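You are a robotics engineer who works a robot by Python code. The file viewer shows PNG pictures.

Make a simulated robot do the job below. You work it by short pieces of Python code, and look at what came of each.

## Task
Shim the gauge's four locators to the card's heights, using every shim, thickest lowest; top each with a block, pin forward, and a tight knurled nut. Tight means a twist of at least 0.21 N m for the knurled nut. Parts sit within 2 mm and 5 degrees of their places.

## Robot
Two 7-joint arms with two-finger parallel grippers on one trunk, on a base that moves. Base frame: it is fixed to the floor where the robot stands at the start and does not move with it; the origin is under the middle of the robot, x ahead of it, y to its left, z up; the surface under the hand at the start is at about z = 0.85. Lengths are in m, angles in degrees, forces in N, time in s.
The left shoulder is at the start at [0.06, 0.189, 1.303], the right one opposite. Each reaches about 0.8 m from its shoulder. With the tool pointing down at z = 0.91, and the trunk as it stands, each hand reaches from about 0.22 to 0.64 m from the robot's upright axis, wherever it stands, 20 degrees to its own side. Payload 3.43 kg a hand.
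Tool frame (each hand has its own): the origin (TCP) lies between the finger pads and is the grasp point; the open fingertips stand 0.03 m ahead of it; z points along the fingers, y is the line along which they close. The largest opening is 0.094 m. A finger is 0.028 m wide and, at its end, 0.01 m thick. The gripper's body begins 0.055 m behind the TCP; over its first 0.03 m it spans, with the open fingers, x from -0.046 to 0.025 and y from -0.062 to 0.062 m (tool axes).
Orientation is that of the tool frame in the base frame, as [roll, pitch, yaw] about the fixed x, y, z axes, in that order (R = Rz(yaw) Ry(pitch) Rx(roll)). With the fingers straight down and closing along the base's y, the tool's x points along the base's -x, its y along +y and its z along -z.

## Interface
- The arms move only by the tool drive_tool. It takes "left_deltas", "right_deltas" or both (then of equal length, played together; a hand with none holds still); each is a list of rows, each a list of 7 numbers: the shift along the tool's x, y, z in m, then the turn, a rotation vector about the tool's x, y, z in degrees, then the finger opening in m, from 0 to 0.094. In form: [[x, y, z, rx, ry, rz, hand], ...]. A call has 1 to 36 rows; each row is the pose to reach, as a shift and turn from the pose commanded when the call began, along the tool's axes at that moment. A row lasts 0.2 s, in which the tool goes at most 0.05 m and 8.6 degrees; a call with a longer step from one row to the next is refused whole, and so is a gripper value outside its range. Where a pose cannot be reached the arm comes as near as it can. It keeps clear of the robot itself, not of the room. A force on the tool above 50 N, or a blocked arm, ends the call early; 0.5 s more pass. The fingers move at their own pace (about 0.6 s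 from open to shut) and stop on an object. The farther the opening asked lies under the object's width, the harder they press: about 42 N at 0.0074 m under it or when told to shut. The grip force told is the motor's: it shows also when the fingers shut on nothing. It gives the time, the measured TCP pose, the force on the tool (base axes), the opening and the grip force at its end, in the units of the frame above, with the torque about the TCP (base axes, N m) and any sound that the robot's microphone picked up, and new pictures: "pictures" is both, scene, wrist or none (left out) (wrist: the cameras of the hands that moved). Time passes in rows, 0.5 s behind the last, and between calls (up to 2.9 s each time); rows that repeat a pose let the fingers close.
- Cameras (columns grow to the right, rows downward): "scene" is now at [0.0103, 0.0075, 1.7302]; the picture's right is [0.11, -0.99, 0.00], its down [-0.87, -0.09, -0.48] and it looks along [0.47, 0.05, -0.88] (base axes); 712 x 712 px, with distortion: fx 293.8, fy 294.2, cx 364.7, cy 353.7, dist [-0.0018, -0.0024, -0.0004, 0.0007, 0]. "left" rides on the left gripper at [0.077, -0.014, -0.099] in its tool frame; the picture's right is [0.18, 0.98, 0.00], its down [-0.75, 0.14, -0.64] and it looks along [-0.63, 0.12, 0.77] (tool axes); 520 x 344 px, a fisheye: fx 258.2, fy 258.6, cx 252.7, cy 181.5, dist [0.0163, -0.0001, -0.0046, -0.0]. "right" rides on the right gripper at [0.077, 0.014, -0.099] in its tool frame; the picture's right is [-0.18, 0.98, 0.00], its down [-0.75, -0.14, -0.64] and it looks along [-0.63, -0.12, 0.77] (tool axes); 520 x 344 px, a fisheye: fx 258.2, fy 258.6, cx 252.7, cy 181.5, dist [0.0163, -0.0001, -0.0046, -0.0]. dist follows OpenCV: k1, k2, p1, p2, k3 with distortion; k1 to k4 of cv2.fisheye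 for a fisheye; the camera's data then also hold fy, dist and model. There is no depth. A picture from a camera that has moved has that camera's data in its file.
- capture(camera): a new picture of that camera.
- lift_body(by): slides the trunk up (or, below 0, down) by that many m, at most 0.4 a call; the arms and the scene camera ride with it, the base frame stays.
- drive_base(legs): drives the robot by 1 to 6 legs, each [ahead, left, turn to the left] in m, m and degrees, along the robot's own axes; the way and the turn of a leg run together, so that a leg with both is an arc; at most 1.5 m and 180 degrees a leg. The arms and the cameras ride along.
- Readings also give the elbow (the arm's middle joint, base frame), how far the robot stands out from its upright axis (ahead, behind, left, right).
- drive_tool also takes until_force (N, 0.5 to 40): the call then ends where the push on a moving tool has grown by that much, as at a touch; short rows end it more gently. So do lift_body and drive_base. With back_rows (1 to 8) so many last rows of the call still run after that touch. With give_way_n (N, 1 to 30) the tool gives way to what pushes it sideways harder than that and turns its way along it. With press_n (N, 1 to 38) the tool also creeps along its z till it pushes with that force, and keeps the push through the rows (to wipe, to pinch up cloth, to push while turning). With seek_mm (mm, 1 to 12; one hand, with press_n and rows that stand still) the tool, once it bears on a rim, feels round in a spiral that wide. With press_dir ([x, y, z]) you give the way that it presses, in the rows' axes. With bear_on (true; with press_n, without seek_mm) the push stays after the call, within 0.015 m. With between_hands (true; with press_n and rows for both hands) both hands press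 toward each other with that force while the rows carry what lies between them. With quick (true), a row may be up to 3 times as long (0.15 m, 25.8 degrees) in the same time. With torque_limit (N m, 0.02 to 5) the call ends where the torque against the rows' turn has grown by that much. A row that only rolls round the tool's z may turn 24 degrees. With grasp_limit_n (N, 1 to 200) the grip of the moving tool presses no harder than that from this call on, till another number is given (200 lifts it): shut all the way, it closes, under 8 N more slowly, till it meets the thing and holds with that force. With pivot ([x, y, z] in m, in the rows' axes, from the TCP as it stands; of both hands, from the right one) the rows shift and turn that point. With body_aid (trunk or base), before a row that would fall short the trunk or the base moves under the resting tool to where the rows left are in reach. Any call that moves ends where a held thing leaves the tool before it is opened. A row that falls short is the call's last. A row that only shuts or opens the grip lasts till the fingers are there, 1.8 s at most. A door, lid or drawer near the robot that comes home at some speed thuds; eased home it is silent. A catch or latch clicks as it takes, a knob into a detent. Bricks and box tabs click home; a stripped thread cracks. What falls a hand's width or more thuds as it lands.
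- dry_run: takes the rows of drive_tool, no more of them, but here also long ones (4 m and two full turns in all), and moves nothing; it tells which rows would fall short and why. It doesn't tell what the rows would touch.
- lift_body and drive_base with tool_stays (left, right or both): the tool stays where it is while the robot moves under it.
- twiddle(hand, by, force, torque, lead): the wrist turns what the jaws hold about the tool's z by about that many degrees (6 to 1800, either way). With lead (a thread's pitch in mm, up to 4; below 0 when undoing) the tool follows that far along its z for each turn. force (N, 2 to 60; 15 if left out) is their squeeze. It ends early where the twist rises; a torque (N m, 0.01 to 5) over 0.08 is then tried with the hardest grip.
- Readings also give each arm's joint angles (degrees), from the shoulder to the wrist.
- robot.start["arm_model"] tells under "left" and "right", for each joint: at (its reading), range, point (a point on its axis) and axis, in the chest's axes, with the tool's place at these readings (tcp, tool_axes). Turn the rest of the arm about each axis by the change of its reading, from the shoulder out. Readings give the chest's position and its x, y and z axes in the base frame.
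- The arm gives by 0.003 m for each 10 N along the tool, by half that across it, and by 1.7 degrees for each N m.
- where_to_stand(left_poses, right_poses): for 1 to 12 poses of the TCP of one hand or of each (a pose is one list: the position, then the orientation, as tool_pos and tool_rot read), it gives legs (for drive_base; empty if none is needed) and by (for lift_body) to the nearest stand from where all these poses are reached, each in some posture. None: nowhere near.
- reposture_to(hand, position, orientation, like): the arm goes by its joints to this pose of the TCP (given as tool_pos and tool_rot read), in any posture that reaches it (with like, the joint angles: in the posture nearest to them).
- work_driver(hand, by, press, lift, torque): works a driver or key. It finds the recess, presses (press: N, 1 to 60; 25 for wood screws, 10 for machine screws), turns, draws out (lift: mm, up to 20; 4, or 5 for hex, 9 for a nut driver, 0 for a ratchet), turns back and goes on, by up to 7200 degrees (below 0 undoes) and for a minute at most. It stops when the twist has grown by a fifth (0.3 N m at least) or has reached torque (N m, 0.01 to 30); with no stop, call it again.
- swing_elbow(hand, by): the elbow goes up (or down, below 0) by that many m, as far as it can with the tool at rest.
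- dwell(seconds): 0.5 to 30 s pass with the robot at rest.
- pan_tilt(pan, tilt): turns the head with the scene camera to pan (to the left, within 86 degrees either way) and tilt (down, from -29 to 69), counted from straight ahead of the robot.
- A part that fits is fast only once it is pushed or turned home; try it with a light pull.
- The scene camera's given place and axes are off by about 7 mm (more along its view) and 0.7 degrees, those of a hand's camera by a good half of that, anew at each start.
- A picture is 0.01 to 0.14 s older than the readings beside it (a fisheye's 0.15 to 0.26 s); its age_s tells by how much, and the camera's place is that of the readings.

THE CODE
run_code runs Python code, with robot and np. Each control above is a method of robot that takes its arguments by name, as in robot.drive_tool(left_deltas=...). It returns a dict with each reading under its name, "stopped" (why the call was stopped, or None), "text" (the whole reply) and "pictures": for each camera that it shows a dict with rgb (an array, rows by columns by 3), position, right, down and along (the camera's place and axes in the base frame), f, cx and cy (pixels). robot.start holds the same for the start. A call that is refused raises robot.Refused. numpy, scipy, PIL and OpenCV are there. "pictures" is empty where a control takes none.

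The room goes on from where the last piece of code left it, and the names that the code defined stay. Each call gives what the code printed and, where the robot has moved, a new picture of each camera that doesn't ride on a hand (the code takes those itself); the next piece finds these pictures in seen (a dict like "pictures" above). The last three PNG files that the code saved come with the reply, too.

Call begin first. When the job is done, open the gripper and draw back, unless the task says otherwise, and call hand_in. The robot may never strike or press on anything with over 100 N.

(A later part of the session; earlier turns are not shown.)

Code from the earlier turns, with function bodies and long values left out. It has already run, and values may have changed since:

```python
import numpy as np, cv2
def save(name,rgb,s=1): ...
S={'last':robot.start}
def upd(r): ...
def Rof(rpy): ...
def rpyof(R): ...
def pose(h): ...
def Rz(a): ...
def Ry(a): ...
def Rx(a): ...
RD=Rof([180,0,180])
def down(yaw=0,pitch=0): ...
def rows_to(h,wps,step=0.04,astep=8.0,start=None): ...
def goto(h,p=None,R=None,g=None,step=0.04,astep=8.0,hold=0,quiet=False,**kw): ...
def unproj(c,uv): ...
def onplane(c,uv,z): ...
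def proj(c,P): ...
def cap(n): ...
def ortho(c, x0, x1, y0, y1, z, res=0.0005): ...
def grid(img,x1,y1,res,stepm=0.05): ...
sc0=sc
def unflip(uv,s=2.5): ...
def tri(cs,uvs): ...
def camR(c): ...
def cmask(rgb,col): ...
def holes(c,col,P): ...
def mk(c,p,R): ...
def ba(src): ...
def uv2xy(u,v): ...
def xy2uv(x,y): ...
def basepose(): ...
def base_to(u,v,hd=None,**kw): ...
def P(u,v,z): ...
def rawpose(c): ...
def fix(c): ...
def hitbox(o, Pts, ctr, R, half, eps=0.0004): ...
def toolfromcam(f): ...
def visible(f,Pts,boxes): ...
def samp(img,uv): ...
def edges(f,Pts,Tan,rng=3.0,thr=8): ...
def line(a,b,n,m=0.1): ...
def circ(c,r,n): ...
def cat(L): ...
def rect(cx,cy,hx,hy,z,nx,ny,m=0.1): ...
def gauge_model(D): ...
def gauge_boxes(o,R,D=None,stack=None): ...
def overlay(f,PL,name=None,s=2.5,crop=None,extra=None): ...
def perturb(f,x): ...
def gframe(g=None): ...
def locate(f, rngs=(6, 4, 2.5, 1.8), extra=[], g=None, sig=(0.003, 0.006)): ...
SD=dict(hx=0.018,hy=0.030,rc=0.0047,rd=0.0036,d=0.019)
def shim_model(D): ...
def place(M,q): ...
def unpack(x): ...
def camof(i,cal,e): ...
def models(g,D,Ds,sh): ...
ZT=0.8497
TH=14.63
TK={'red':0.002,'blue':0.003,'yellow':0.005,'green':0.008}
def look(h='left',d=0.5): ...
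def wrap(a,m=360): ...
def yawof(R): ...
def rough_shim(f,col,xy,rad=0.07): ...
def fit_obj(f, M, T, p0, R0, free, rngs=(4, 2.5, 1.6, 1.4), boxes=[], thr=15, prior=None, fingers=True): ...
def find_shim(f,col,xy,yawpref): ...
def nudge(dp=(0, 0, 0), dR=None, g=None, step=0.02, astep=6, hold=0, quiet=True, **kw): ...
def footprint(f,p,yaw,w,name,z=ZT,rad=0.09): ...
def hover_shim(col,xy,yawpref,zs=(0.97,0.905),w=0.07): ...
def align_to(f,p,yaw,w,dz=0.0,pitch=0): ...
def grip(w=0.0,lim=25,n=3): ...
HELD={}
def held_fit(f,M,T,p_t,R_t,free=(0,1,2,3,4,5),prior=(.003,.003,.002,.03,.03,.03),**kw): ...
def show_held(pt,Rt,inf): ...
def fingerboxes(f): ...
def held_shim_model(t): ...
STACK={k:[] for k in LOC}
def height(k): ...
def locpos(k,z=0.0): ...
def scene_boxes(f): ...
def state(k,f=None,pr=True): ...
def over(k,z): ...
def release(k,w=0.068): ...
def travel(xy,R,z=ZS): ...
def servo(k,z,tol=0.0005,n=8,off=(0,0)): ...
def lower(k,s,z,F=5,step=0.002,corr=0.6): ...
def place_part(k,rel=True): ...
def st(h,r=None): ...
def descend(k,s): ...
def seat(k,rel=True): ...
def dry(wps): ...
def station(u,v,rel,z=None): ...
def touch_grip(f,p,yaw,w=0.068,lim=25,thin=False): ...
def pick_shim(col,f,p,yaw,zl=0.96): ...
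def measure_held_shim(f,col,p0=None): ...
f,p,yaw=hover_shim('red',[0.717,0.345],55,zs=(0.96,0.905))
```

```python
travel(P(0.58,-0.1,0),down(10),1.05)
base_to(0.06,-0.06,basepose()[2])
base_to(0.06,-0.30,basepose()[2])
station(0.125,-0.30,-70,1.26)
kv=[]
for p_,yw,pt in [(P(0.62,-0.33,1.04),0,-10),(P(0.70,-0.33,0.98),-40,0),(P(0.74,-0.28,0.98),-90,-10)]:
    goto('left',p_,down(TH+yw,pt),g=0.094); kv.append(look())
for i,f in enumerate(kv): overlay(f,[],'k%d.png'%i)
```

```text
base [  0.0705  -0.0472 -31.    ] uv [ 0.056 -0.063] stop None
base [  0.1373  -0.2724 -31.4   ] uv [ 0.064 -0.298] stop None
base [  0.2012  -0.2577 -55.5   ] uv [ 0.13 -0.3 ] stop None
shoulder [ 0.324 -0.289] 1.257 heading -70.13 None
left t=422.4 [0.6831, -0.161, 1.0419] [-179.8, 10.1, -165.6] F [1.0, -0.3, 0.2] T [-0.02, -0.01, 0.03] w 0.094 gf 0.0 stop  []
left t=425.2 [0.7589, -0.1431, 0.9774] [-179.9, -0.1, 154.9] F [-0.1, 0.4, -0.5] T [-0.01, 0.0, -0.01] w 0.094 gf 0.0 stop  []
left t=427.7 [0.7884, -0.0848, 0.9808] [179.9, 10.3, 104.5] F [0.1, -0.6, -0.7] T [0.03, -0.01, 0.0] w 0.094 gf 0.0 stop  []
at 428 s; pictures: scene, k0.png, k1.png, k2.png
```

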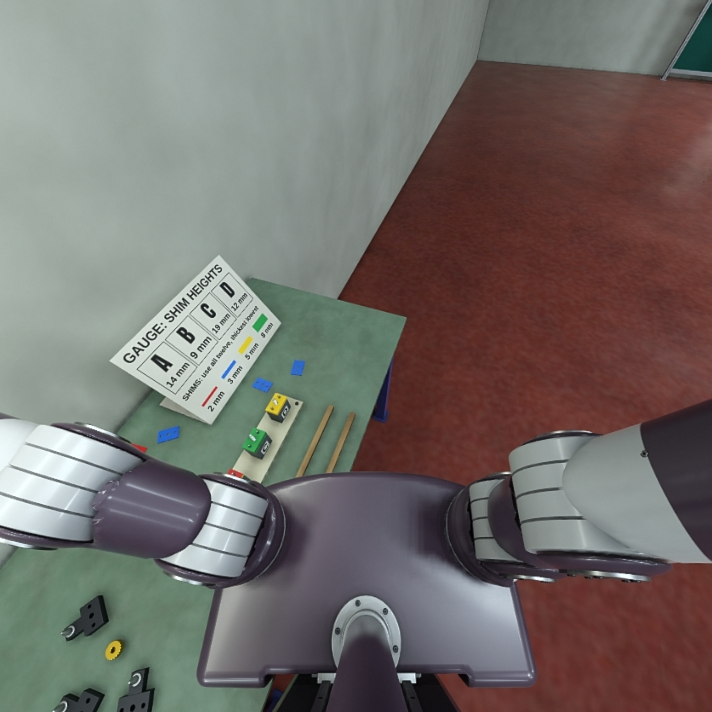

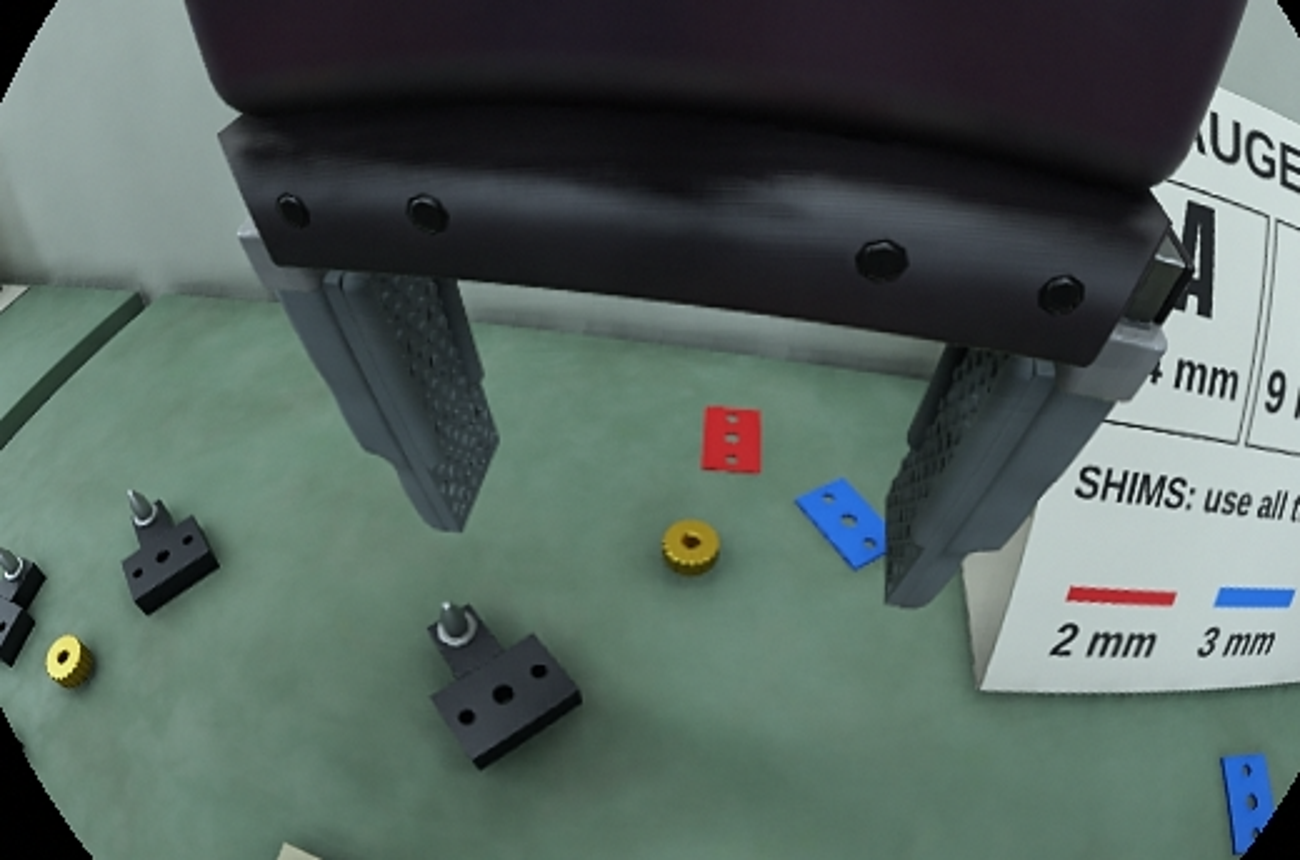

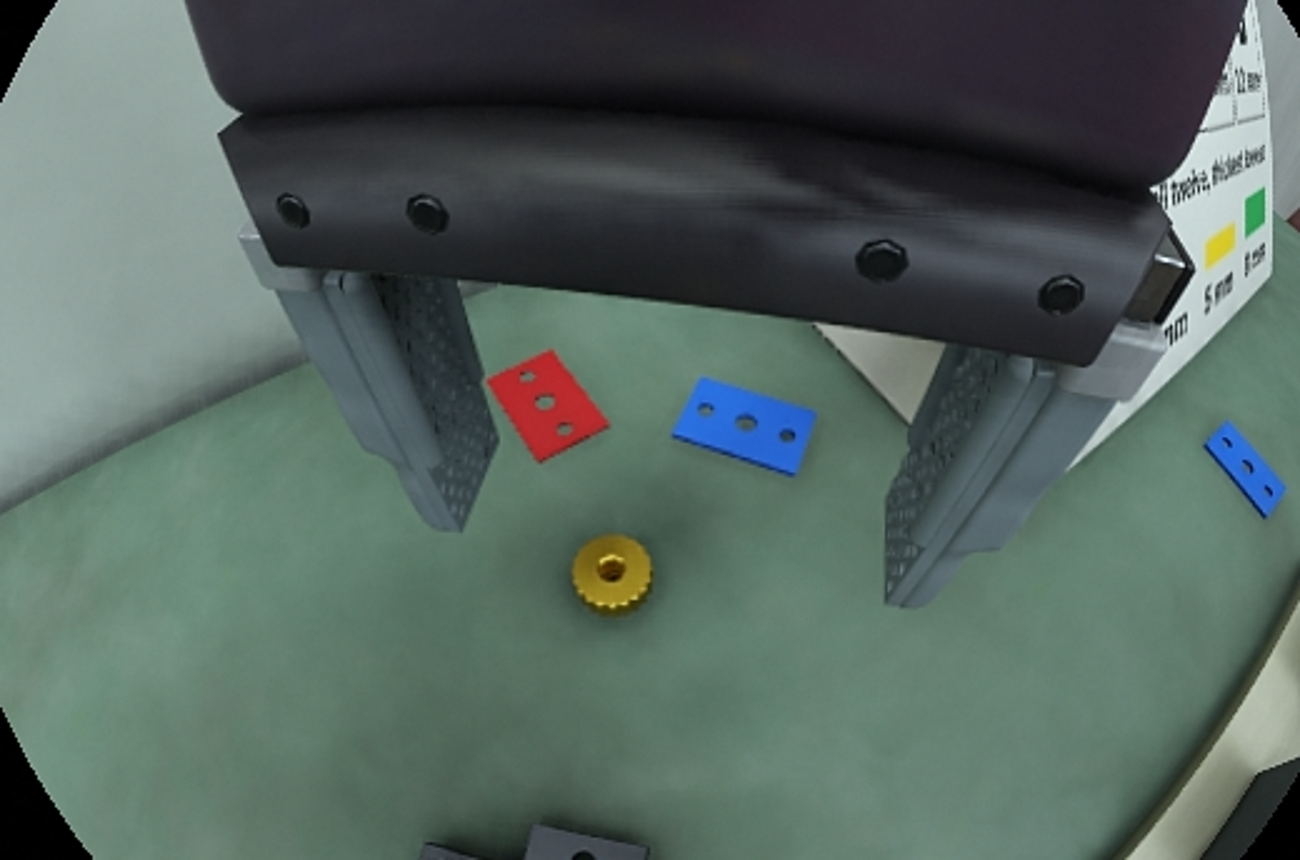

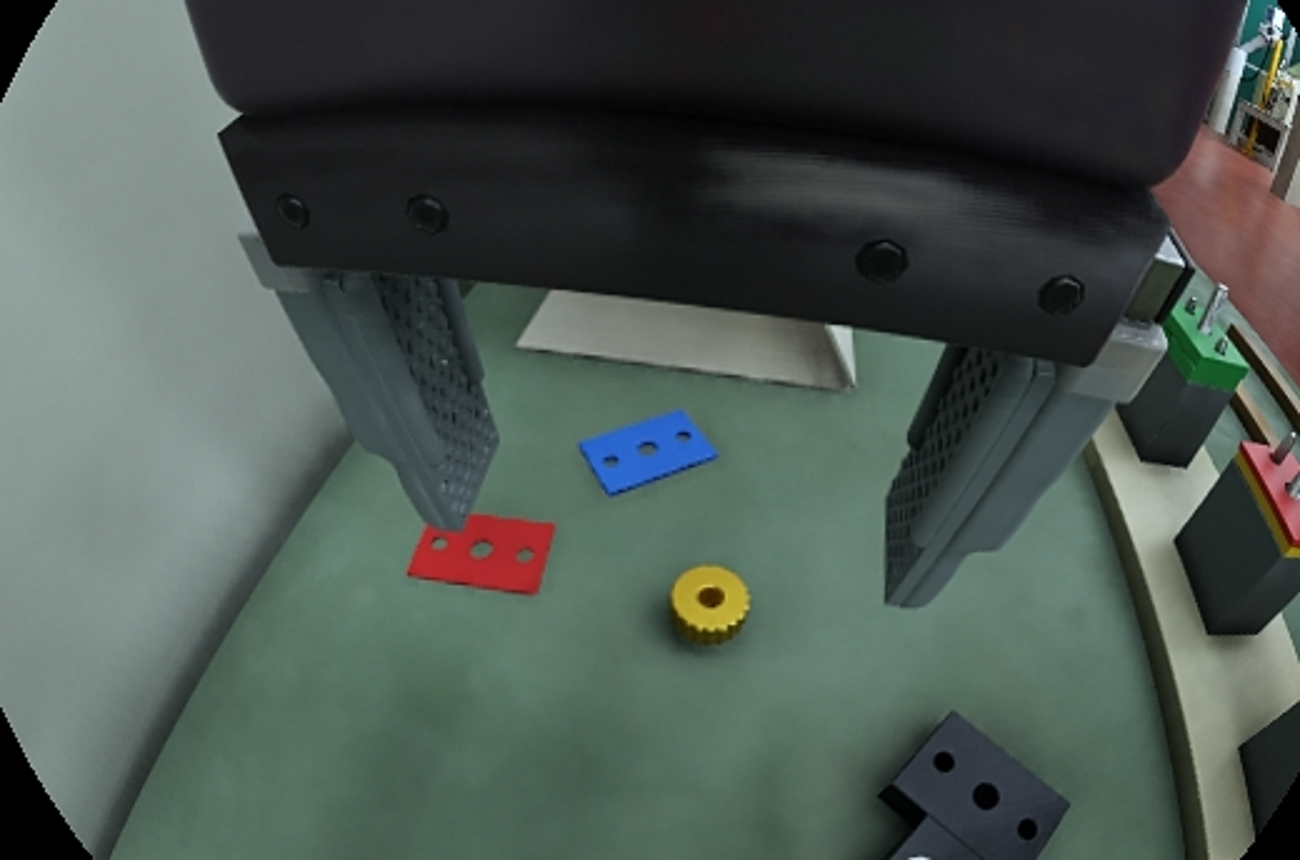

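```python
def UV(X): X=np.atleast_2d(X); return np.c_[[xy2uv(*q[:2]) for q in X],X[:,2]].round(4)
print('card corner',UV(onplane(kv[0],unflip([(982,690),(1290,683)]),ZT)),UV(onplane(kv[2],unflip([(857,389),(515,348)]),ZT)))
print('bench back',UV(onplane(kv[2],unflip([(355,443),(110,855),(240,620)]),ZT)),UV(onplane(kv[0],unflip([(480,322),(920,378)]),ZT)))
for col,xy,yw in(('red',(0.88,-0.115),-72),('blue',(0.85,-0.2),-35)):
    p,yaw,inf=find_shim(kv[1],col,xy,yw); print(col,p.round(4),UV(p),yaw,yaw-TH)
scn=cap('scene')
for a,b in (((438,243),(110,360)),((544,227),(220,256)),((440,326),(211,424)),((535,307),(282,323))):
    X,e=tri([sc0,scn],[a,b]); print('card',UV(X),e)
goto('left',P(0.62,-0.33,1.06),down(TH-70),g=0.068,quiet=True)
b=basepose(); Rb=Rz(b[2]); pb=np.r_[b[:2],0]
goto('left',pb+Rb@[0.36,0.10,1.25],Rb@down(0,-10),quiet=True)
print(S['last']['left_joint angles'])
c=cap('scene'); uv=proj(c,pose('left')[0])[0].astype(int); save('s.png',c['rgb'][uv[1]-130:uv[1]+60,uv[0]-110:uv[0]+110],4)
```

```text
card corner [[ 0.6745 -0.4773  0.8497]
 [ 0.674  -0.7097  0.8497]] [[ 0.6694 -0.4799  0.8497]
 [ 0.8653 -0.475   0.8497]]
bench back [[ 0.9193 -0.3806  0.8497]
 [ 0.9213 -0.1546  0.8497]
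 [ 0.9183 -0.2706  0.8497]] [[ 0.9215 -0.1262  0.8497]
 [ 0.9219 -0.4687  0.8497]]
red [ 0.8833 -0.1154  0.8523] [[ 0.8255 -0.3347  0.8523]] -70.32278962097223 -84.95278962097223
blue [ 0.8497 -0.1996  0.8525] [[ 0.7718 -0.4078  0.8525]] -37.07039081879424 -51.70039081879424
card [[ 0.7957 -0.4627  1.1435]] [0.0009, 0.0009]
card [[ 0.7842 -0.8583  1.1462]] [0.0008, 0.0008]
card [[ 0.6475 -0.4621  0.8902]] [0.0048, 0.0048]
card [[ 0.6467 -0.8705  0.8851]] [0.0047, 0.0047]
[-18.4, -7.0, 13.7, 116.0, -4.0, 48.0, 20.8]
at 433 s; pictures: scene, s.png
```

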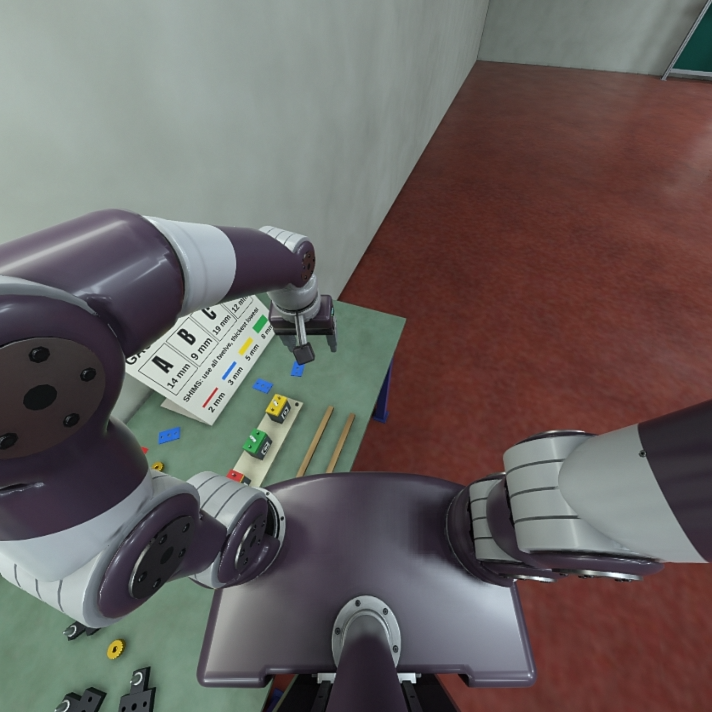

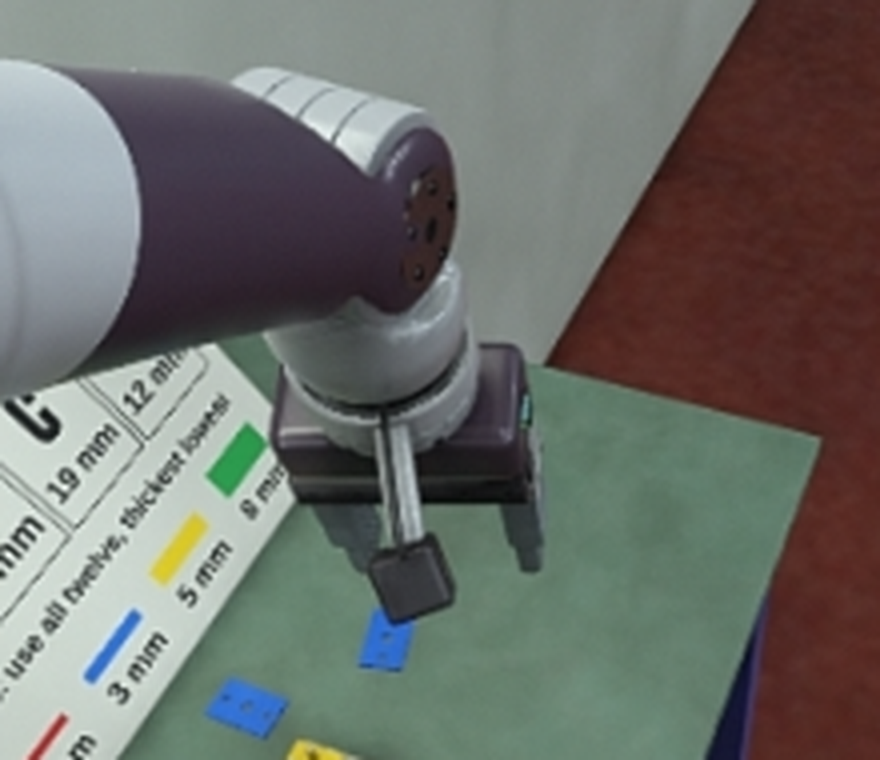

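```python
goto('left',P(0.62,-0.33,1.05),down(TH-70),quiet=True)
dry([(np.r_[0.8833,-0.1154,0.96],down(-70.3)),(np.r_[0.8833,-0.1154,0.877],down(-70.3))])
goto('left',P(0.76,-0.33,0.98),down(-70.3),g=0.094)
f,p,yaw=hover_shim('red',[0.8833,-0.1154],-70.3,zs=(0.95,0.905))
st('left'); print(S['last']['left_joint angles'])
```

```text
dry: every row is in reach
left t=436.8 [0.818, -0.1256, 0.9816] [-179.9, -0.2, 109.8] F [0.5, -0.1, -0.9] T [0.02, 0.0, 0.01] w 0.0939 gf 0.0 stop  []
red at [ 0.8856 -0.1153  0.8519] -70.04 n 82 med 0.11 rel [  1.9   0.8 -94.9] 0.63
red at [ 0.8856 -0.1147  0.8517] -70.27 n 82 med 0.13 rel [  0.2  -0.9 -52.4] -0.53
left t=439.8 [0.886, -0.1136, 0.9035] [180.0, 0.1, 110.3] F [-0.5, -1.1, -0.4] T [0.01, 0.0, 0.02] w 0.0939 gf 0.1 stop  []
[65.1, 69.7, 15.1, 57.0, 0.1, 38.0, -79.5]
at 440 s; pictures: scene, fp.png, l.png
```

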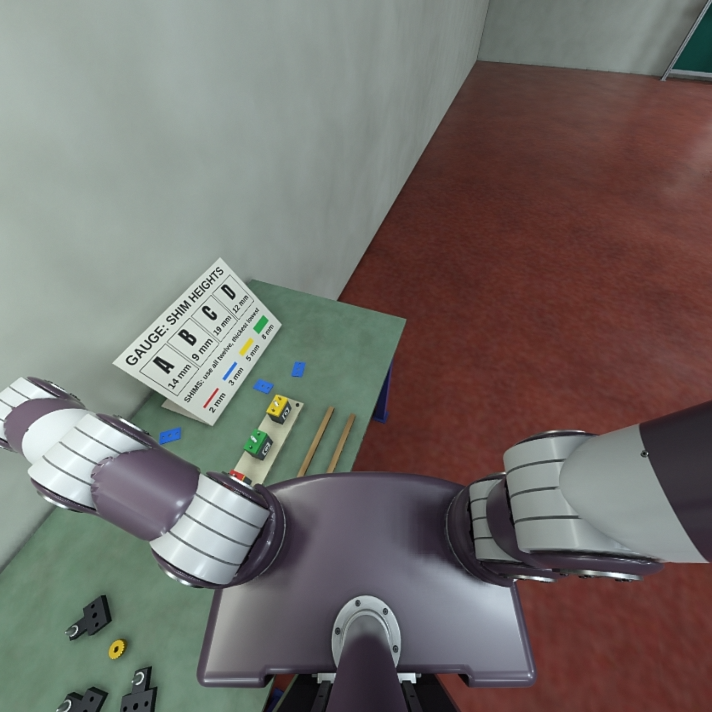

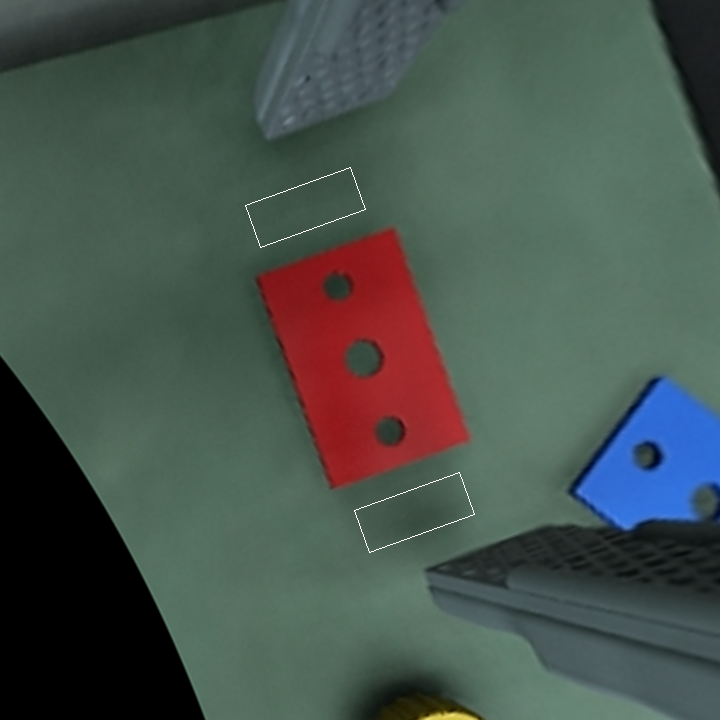

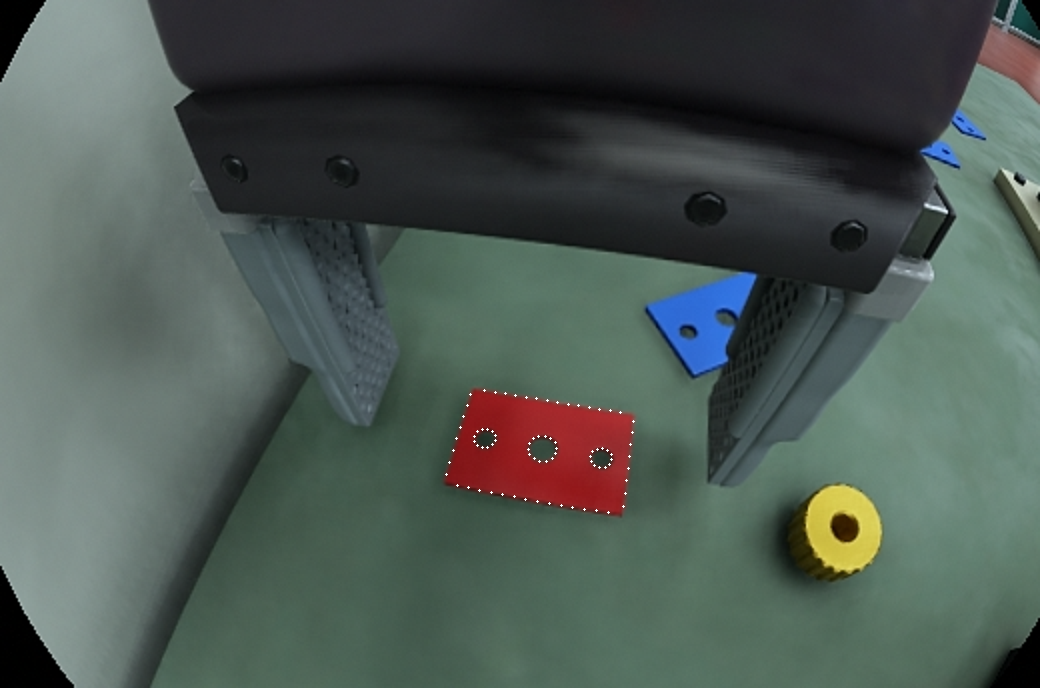

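```python
pick_shim('red',f,p,yaw,zl=0.94)
goto('left',P(0.70,-0.33,1.0),down(-60),step=0.03,quiet=True)
goto('left',P(0.56,-0.40,1.03),down(-10),step=0.03,quiet=True)
dry([over('D',0.08),over('D',0.0)])
s=place_part('D'); print(STACK)
```

```text
left t=443.2 [0.8858, -0.115, 0.8796] [-179.8, -0.3, 109.6] F [-0.1, -0.1, -0.3] T [0.0, -0.01, 0.02] w 0.0678 gf 0.0 stop stopped in row 10 (left hand): the force on the tool changed by as much as was asked; the  []
Fz 0.3
Fz 0.82
Fz 2.29
left t=447.2 [0.8861, -0.115, 0.8794] [179.9, -0.1, 109.6] F [0.6, 0.2, 4.1] T [-0.01, -0.01, -0.01] w 0.0551 gf 22.1 stop  []
left t=448.3 [0.8865, -0.1159, 0.8861] [179.9, -0.1, 109.6] F [-0.3, -0.5, 0.1] T [0.01, -0.04, -0.02] w 0.0551 gf 22.5 stop  []
left t=449.5 [0.8868, -0.1152, 0.9397] [179.9, -0.1, 109.6] F [-0.6, -0.6, 0.4] T [-0.01, -0.04, -0.01] w 0.0551 gf 22.4 stop  []
free pitch 0.3 in hand [ 0.04  0.37 28.65] [ 0.02  0.   -0.17] n 80 med 0.26
dry: every row is in reach
free pitch 0.1 in hand [ 0.08  0.28 28.51] [ 0.02  0.   -0.29] n 81 med 0.28
D off mm [ 0.78 -0.86 55.77] rot [-0.17 -0.13  0.05] n 162 med 0.13 corr [-0.1 -0.1  0. ] [ 0.01 -0.02 -0.02]
D off mm [ 0.82  0.51 37.48] rot [-0.19 -0.19  0.03] n 155 med 0.13 corr [-1.4  0.  -1.4] [-0.01 -0.02 -0.03]
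D off mm [ 0.67  1.05 37.7 ] rot [-0.22 -0.21  0.03] n 156 med 0.13 corr [-1.5  0.  -1.3] [-0.03 -0.05 -0.03]
D off mm [ 0.2   0.82 38.31] rot [-0.17 -0.19  0.04] n 155 med 0.12 corr [-0.1 -0.2 -0.2] [ 0.01 -0.04 -0.06]
D off mm [ 0.04  0.27 37.79] rot [-0.21 -0.2   0.02] n 155 med 0.14 corr [-0.5  0.8  0.6] [ 0.02 -0.05 -0.09]
D off mm [ 0.12 -0.61 27.89] rot [-0.25 -0.19  0.03] n 147 med 0.13 corr [-0.5 -0.1 -0.7] [-0.01 -0.07 -0.01]
   F [-0.06, 0.23, -0.6]
D off mm [-0.46 -0.43 15.9 ] rot [-0.24 -0.32  0.03] n 137 med 0.12 corr [-0.9  0.1 -0.3] [ 0.01 -0.21 -0.03]
   F [-0.27, -0.22, -0.3]
left t=468.4 [0.6208, -0.4293, 0.9602] [-179.8, 0.2, -165.0] F [0.4, -0.1, -0.8] T [0.01, 0.0, 0.0] w 0.0551 gf 22.6 stop stopped in row 6 (left hand): the force on the tool changed by as much as was asked; the c []
D off mm [-0.69  0.72  9.85] rot [-0.26 -0.36  0.  ] n 137 med 0.11 corr [-1.5 -0.3 -0.1] [ 0.   -0.24 -0.05]
   F [0.33, -0.33, -0.47]
left t=471.9 [0.6224, -0.4296, 1.0298] [-179.7, 0.2, -165.0] F [0.1, -1.1, 0.8] T [-0.01, -0.03, 0.0] w 0.0679 gf 0.0 stop  []
{'A': ['green'], 'B': ['yellow', 'red', 'red'], 'C': ['green', 'green'], 'D': ['yellow', 'yellow', 'red']}
at 472 s; pictures: scene, h.png, seat.png
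```

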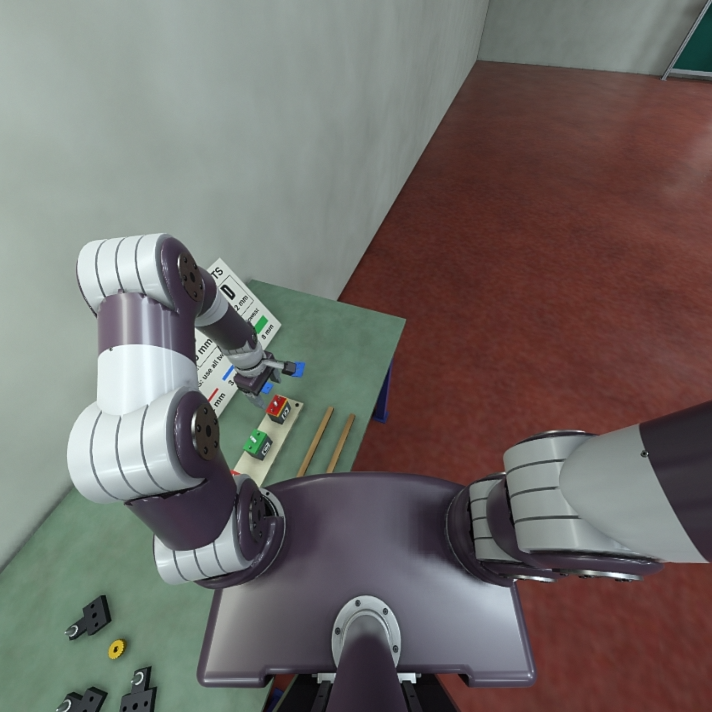

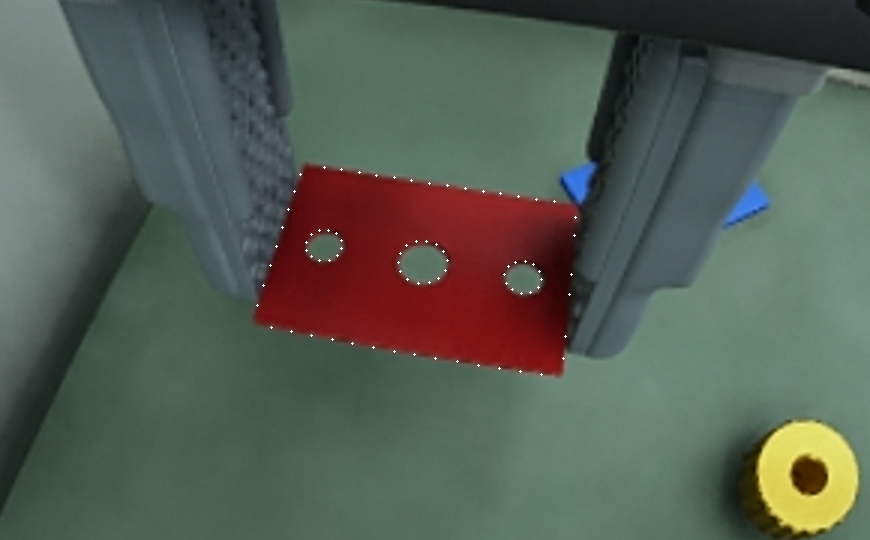

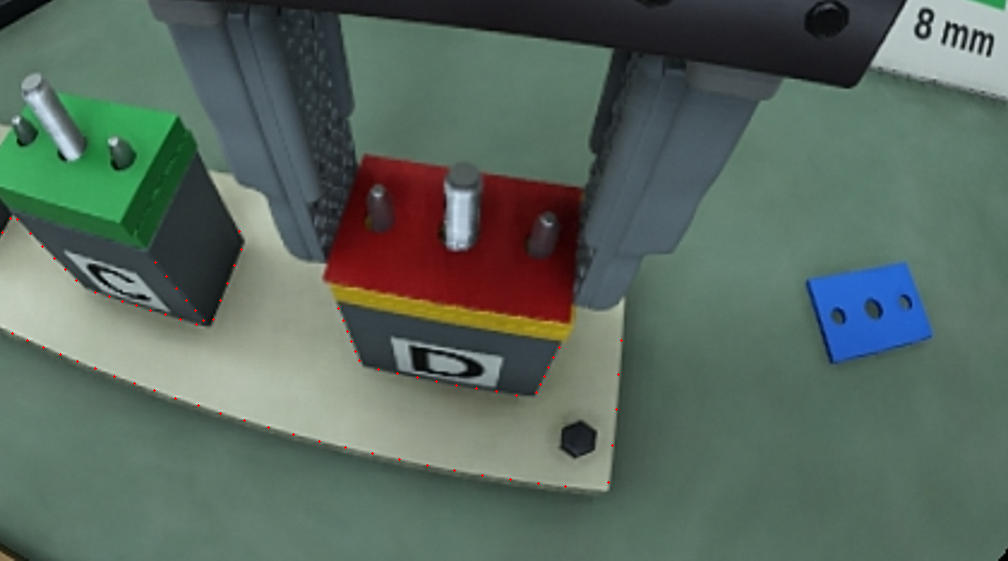

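```python
goto('left',P(0.56,-0.40,1.03),down(-10),quiet=True)
goto('left',P(0.72,-0.34,1.0),down(-37),g=0.08,quiet=True)
goto('left',P(0.772,-0.365,0.95),down(-37),quiet=True)
goto('left',P(0.772,-0.368,0.905),down(-37),quiet=True)
f=look(); p,yaw,inf=find_shim(f,'blue',(0.8497,-0.1996),-37); print(p,yaw,inf['n'],inf['med'])
off=Rz(yaw)@np.array([-0.003,0,0])
r=goto('left',np.r_[(p+off)[:2],0.90],down(yaw),step=0.005,until_force=3)
f=look(); p,yaw,inf=find_shim(f,'blue',p[:2],yaw); print(p,yaw,inf['n'],inf['med'],(p-toolfromcam(f)[0])*1e3)
overlay(f,[(inf['Mv'],'white')],'l.png',2)
upd(robot.pan_tilt(pan=50,tilt=55))
```

```text
[ 0.8504817  -0.19942795  0.85268935] -37.106569140450446 75 0.064968943060818
left t=479.9 [0.8485, -0.1979, 0.8985] [-179.9, 0.2, 142.7] F [-0.6, 0.7, 0.1] T [-0.02, 0.01, 0.01] w 0.0803 gf 0.1 stop  []
[ 0.85092432 -0.19931643  0.8534202 ] -37.15062445342173 82 0.09080925559969015 [  2.34860352  -1.64939829 -45.4100474 ]
at 482 s; pictures: scene, l.png
```

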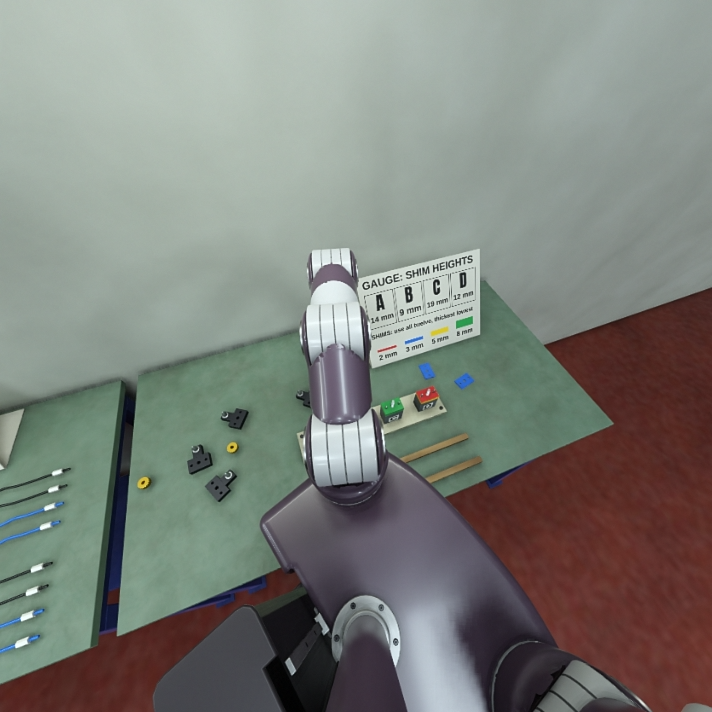

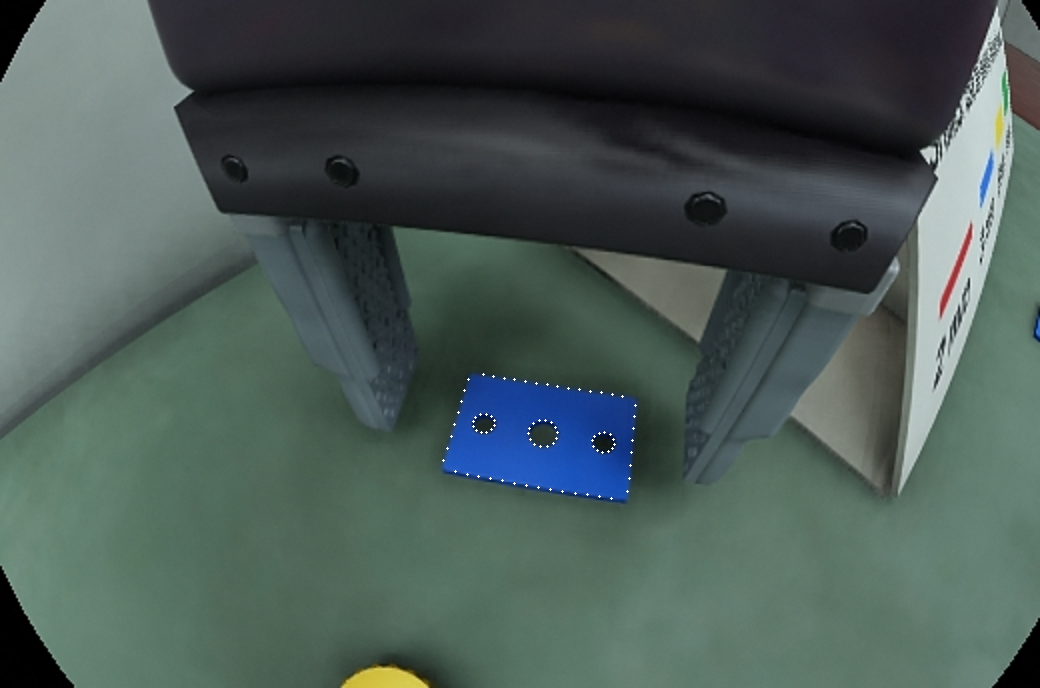

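```python
def pick_shim(col,f,p,yaw,zl=0.96,off=0.0):
    touch_grip(f,p+Rz(yaw)@[-off,0,0],yaw,thin=TK[col]<0.004)
    nudge([0,0,0.006],step=0.002); nudge([0,0,zl-pose('left')[0][2]],step=0.015); st('left')
    f=look(); inf=measure_held_shim(f,col,np.array([-off-0.0008,0.0004,0.0307-TK[col]])); overlay(f,[(inf['Mv'],'white')],'h.png',3,(130,120,420,300))
    if inf['n']<45 or inf['med']>0.38: raise RuntimeError('held fit poor')
pick_shim('blue',f,p,yaw,zl=0.902,off=0.002)
goto('left',P(0.772,-0.365,0.905),down(-37),step=0.01,quiet=True)
goto('left',P(0.72,-0.34,1.0),down(-37),step=0.03,quiet=True)
goto('left',P(0.56,-0.40,1.03),down(-10),step=0.03,quiet=True)
dry([over('C',0.08),over('C',0.0)])
```

```text
left t=484.9 [0.8486, -0.1979, 0.8801] [179.9, 0.1, 142.7] F [-0.6, -0.8, -0.4] T [0.02, 0.01, 0.04] w 0.068 gf 0.1 stop stopped in row 8 (left hand): the force on the tool changed by as much as was asked; the c []
Fz -0.14
Fz 2.03
left t=487.7 [0.8484, -0.198, 0.8794] [179.8, 0.2, 143.0] F [-0.7, 0.0, 3.0] T [-0.08, 0.09, 0.02] w 0.055 gf 25.2 stop  []
left t=489.6 [0.8476, -0.1992, 0.9007] [179.9, 0.0, 143.1] F [0.0, 0.4, 0.5] T [0.0, -0.04, 0.01] w 0.055 gf 25.1 stop  []
free pitch -0.2 in hand [-2.7   0.33 27.57] [0.01 0.   0.05] n 76 med 0.14
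dry: every row is in reach
at 494 s; pictures: scene, h.png
```

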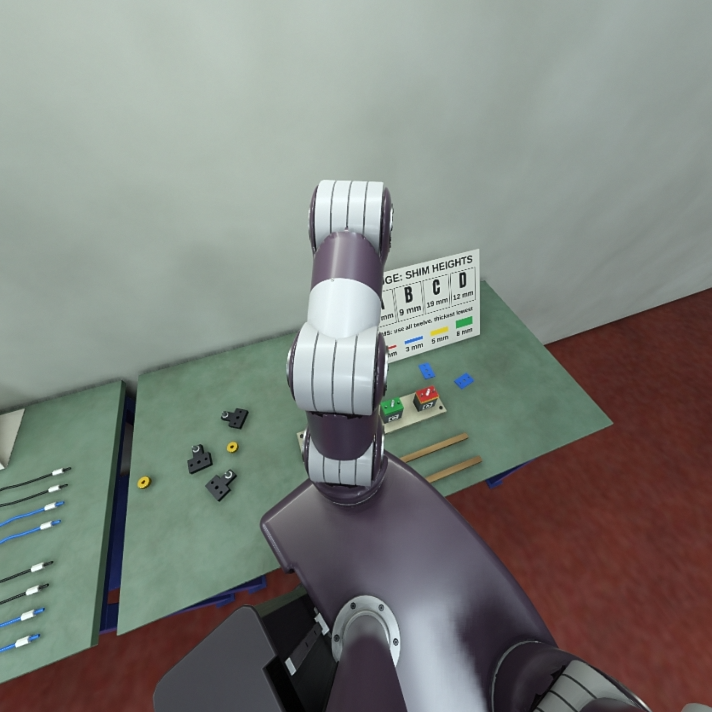

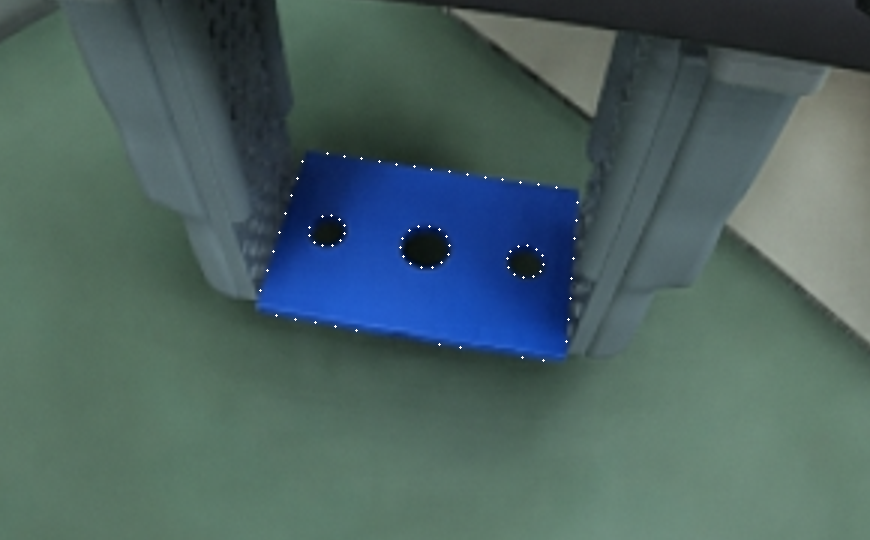

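```python
s=place_part('C'); print(STACK)
goto('left',P(0.52,-0.66,1.04),down(TH+10),g=0.094)
f=look()
for col,xy,yw in(('blue',(0.75,-0.48),-78),('blue',(0.70,-0.595),30)):
    try:
        p,yaw,inf=find_shim(f,col,xy,yw); print(col,p.round(4),UV(p),yaw,yaw-TH,inf['n'],inf['med'])
    except Exception as e: print(e)
overlay(f,[],'l.png',2)
```

```text
free pitch 0.1 in hand [-2.77  0.31 27.54] [ 0.02  0.   -0.03] n 76 med 0.19
C off mm [-0.52  0.21 62.46] rot [-0.17 -0.01  0.08] n 167 med 0.13 corr [-0.6  0.2  0.6] [-0.    0.01 -0.07]
C off mm [ 0.81 -0.12 44.96] rot [-0.18 -0.06  0.07] n 168 med 0.15 corr [-0.4 -0.3  0. ] [ 0.04 -0.1  -0.04]
C off mm [ 0.52  0.04 44.35] rot [-0.21 -0.01  0.08] n 165 med 0.13 corr [ 0.4 -0.4 -0.3] [ 0.02 -0.07 -0.04]
C off mm [ 0.39  0.02 28.09] rot [ 0.25 -0.24 -0.4 ] n 163 med 0.13 corr [ 0.   0.6 -0.3] [ 0.03 -0.03 -0.04]
   F [0.25, -0.19, -0.26]
left t=505.9 [0.5902, -0.3253, 0.9659] [179.9, 0.2, -165.7] F [-0.1, 0.1, 1.4] T [-0.08, -0.01, 0.03] w 0.055 gf 24.5 stop stopped in row 8 (left hand): the force on the tool changed by as much as was asked; the c []
C off mm [ 0.28  0.78 16.  ] rot [ 0.21 -0.24 -0.4 ] n 159 med 0.15 corr [-0.3  0.3  0.2] [ 0.02 -0.04 -0.04]
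   F [0.15, -0.14, 0.77]
left t=509.7 [0.5895, -0.3258, 1.0288] [179.9, 0.2, -165.7] F [-0.7, -0.2, 0.0] T [-0.03, 0.02, 0.01] w 0.068 gf 0.0 stop  []
{'A': ['green'], 'B': ['yellow', 'red', 'red'], 'C': ['green', 'green', 'blue'], 'D': ['yellow', 'yellow', 'red']}
left t=511.3 [0.6725, -0.5062, 1.0411] [-179.9, -0.1, -155.4] F [-0.5, 0.6, -0.3] T [-0.04, 0.0, 0.01] w 0.0939 gf 0.1 stop  []
blue [ 0.7455 -0.4696  0.8509] [[ 0.6027 -0.6427  0.8509]] -78.15666441487146 -92.78666441487145 82 0.07804655443555807
blue [ 0.6947 -0.5832  0.8527] [[ 0.5249 -0.7398  0.8527]] 28.19409922060531 13.564099220605309 82 0.09532988503919662
at 512 s; pictures: scene, seat.png, l.png
```

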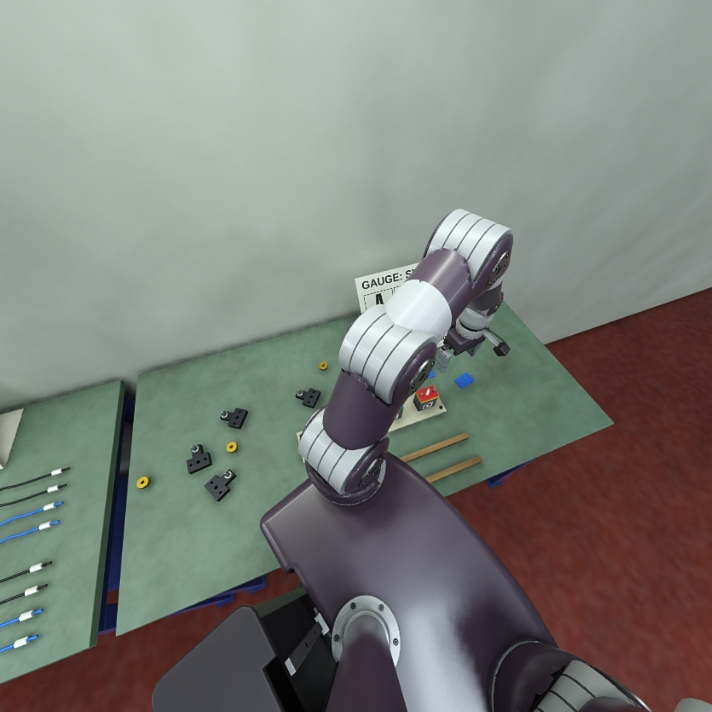

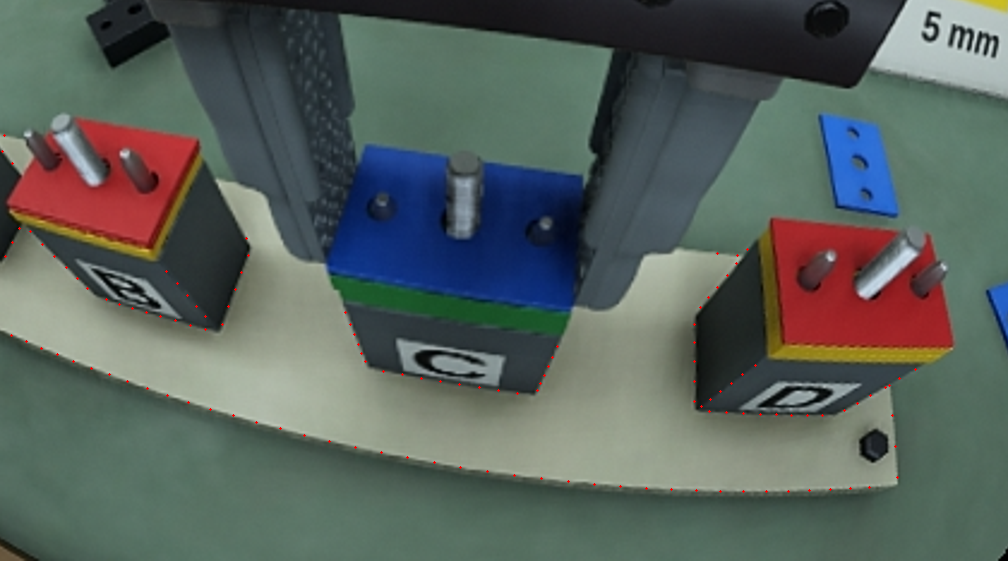

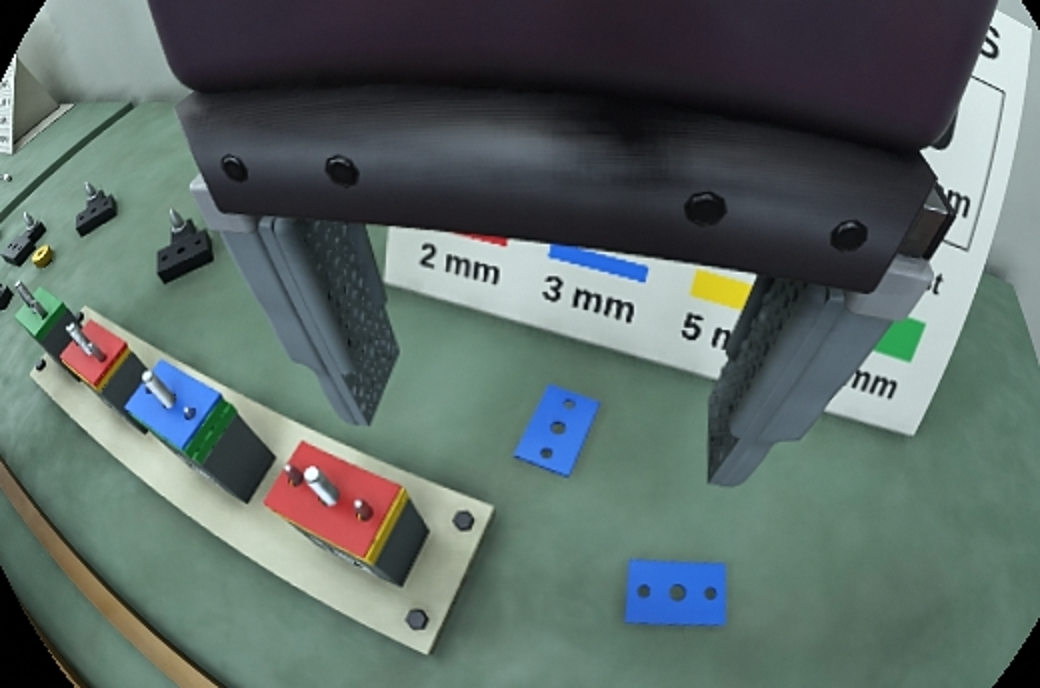

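```python
goto('left',P(0.50,-0.58,1.08),down(TH-20),quiet=True)
base_to(0.06,-0.30,basepose()[2])
upd(robot.drive_base(legs=[[0,0,0.0]])) if False else None
goto('left',P(0.40,-0.58,1.08),down(TH-50),quiet=True)
station(0.06,-0.52,-40,1.26)
upd(robot.pan_tilt(pan=15,tilt=58))
def hover_shim(col,xy,yawpref,zs=(0.97,0.905),w=0.07,g=0.094):
    yaw=yawpref; xy=np.array(xy[:2])
    for z in zs:
        goto('left',np.r_[xy,z],down(yaw),g=g,quiet=True); f=look()
        p,yaw,inf=find_shim(f,col,xy,yaw); xy=p[:2]; tp,tR=toolfromcam(f)
        print(col,'at',p.round(4),round(yaw,2),'n',inf['n'],'med',round(inf['med'],2),'rel',((p-tp)*1e3).round(1),round(wrap(yaw-yawof(tR)),2))
    footprint(f,p,yaw,w,'fp.png'); overlay(f,[(inf['Mv'],'white')],'l.png',2)
    return f,p,yaw
travel([0.6947,-0.5832],down(28),1.04)
f,p,yaw=hover_shim('blue',[0.6947,-0.5832],28)
```

```text
base [  0.1271  -0.2746 -55.8   ] uv [ 0.054 -0.298] stop None
base [  0.1901  -0.4867 -55.6   ] uv [ 0.061 -0.519] stop None
shoulder [ 0.225 -0.416] 1.264 heading -40.230000000000004 None
blue at [ 0.6952 -0.5831  0.8521] 28.26 n 82 med 0.08 rel [   1.3   -0.6 -117.8] -0.03
blue at [ 0.6952 -0.583   0.8534] 28.07 n 82 med 0.09 rel [ -1.1  -0.3 -54. ] -0.08
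at 526 s; pictures: scene, fp.png, l.png
```

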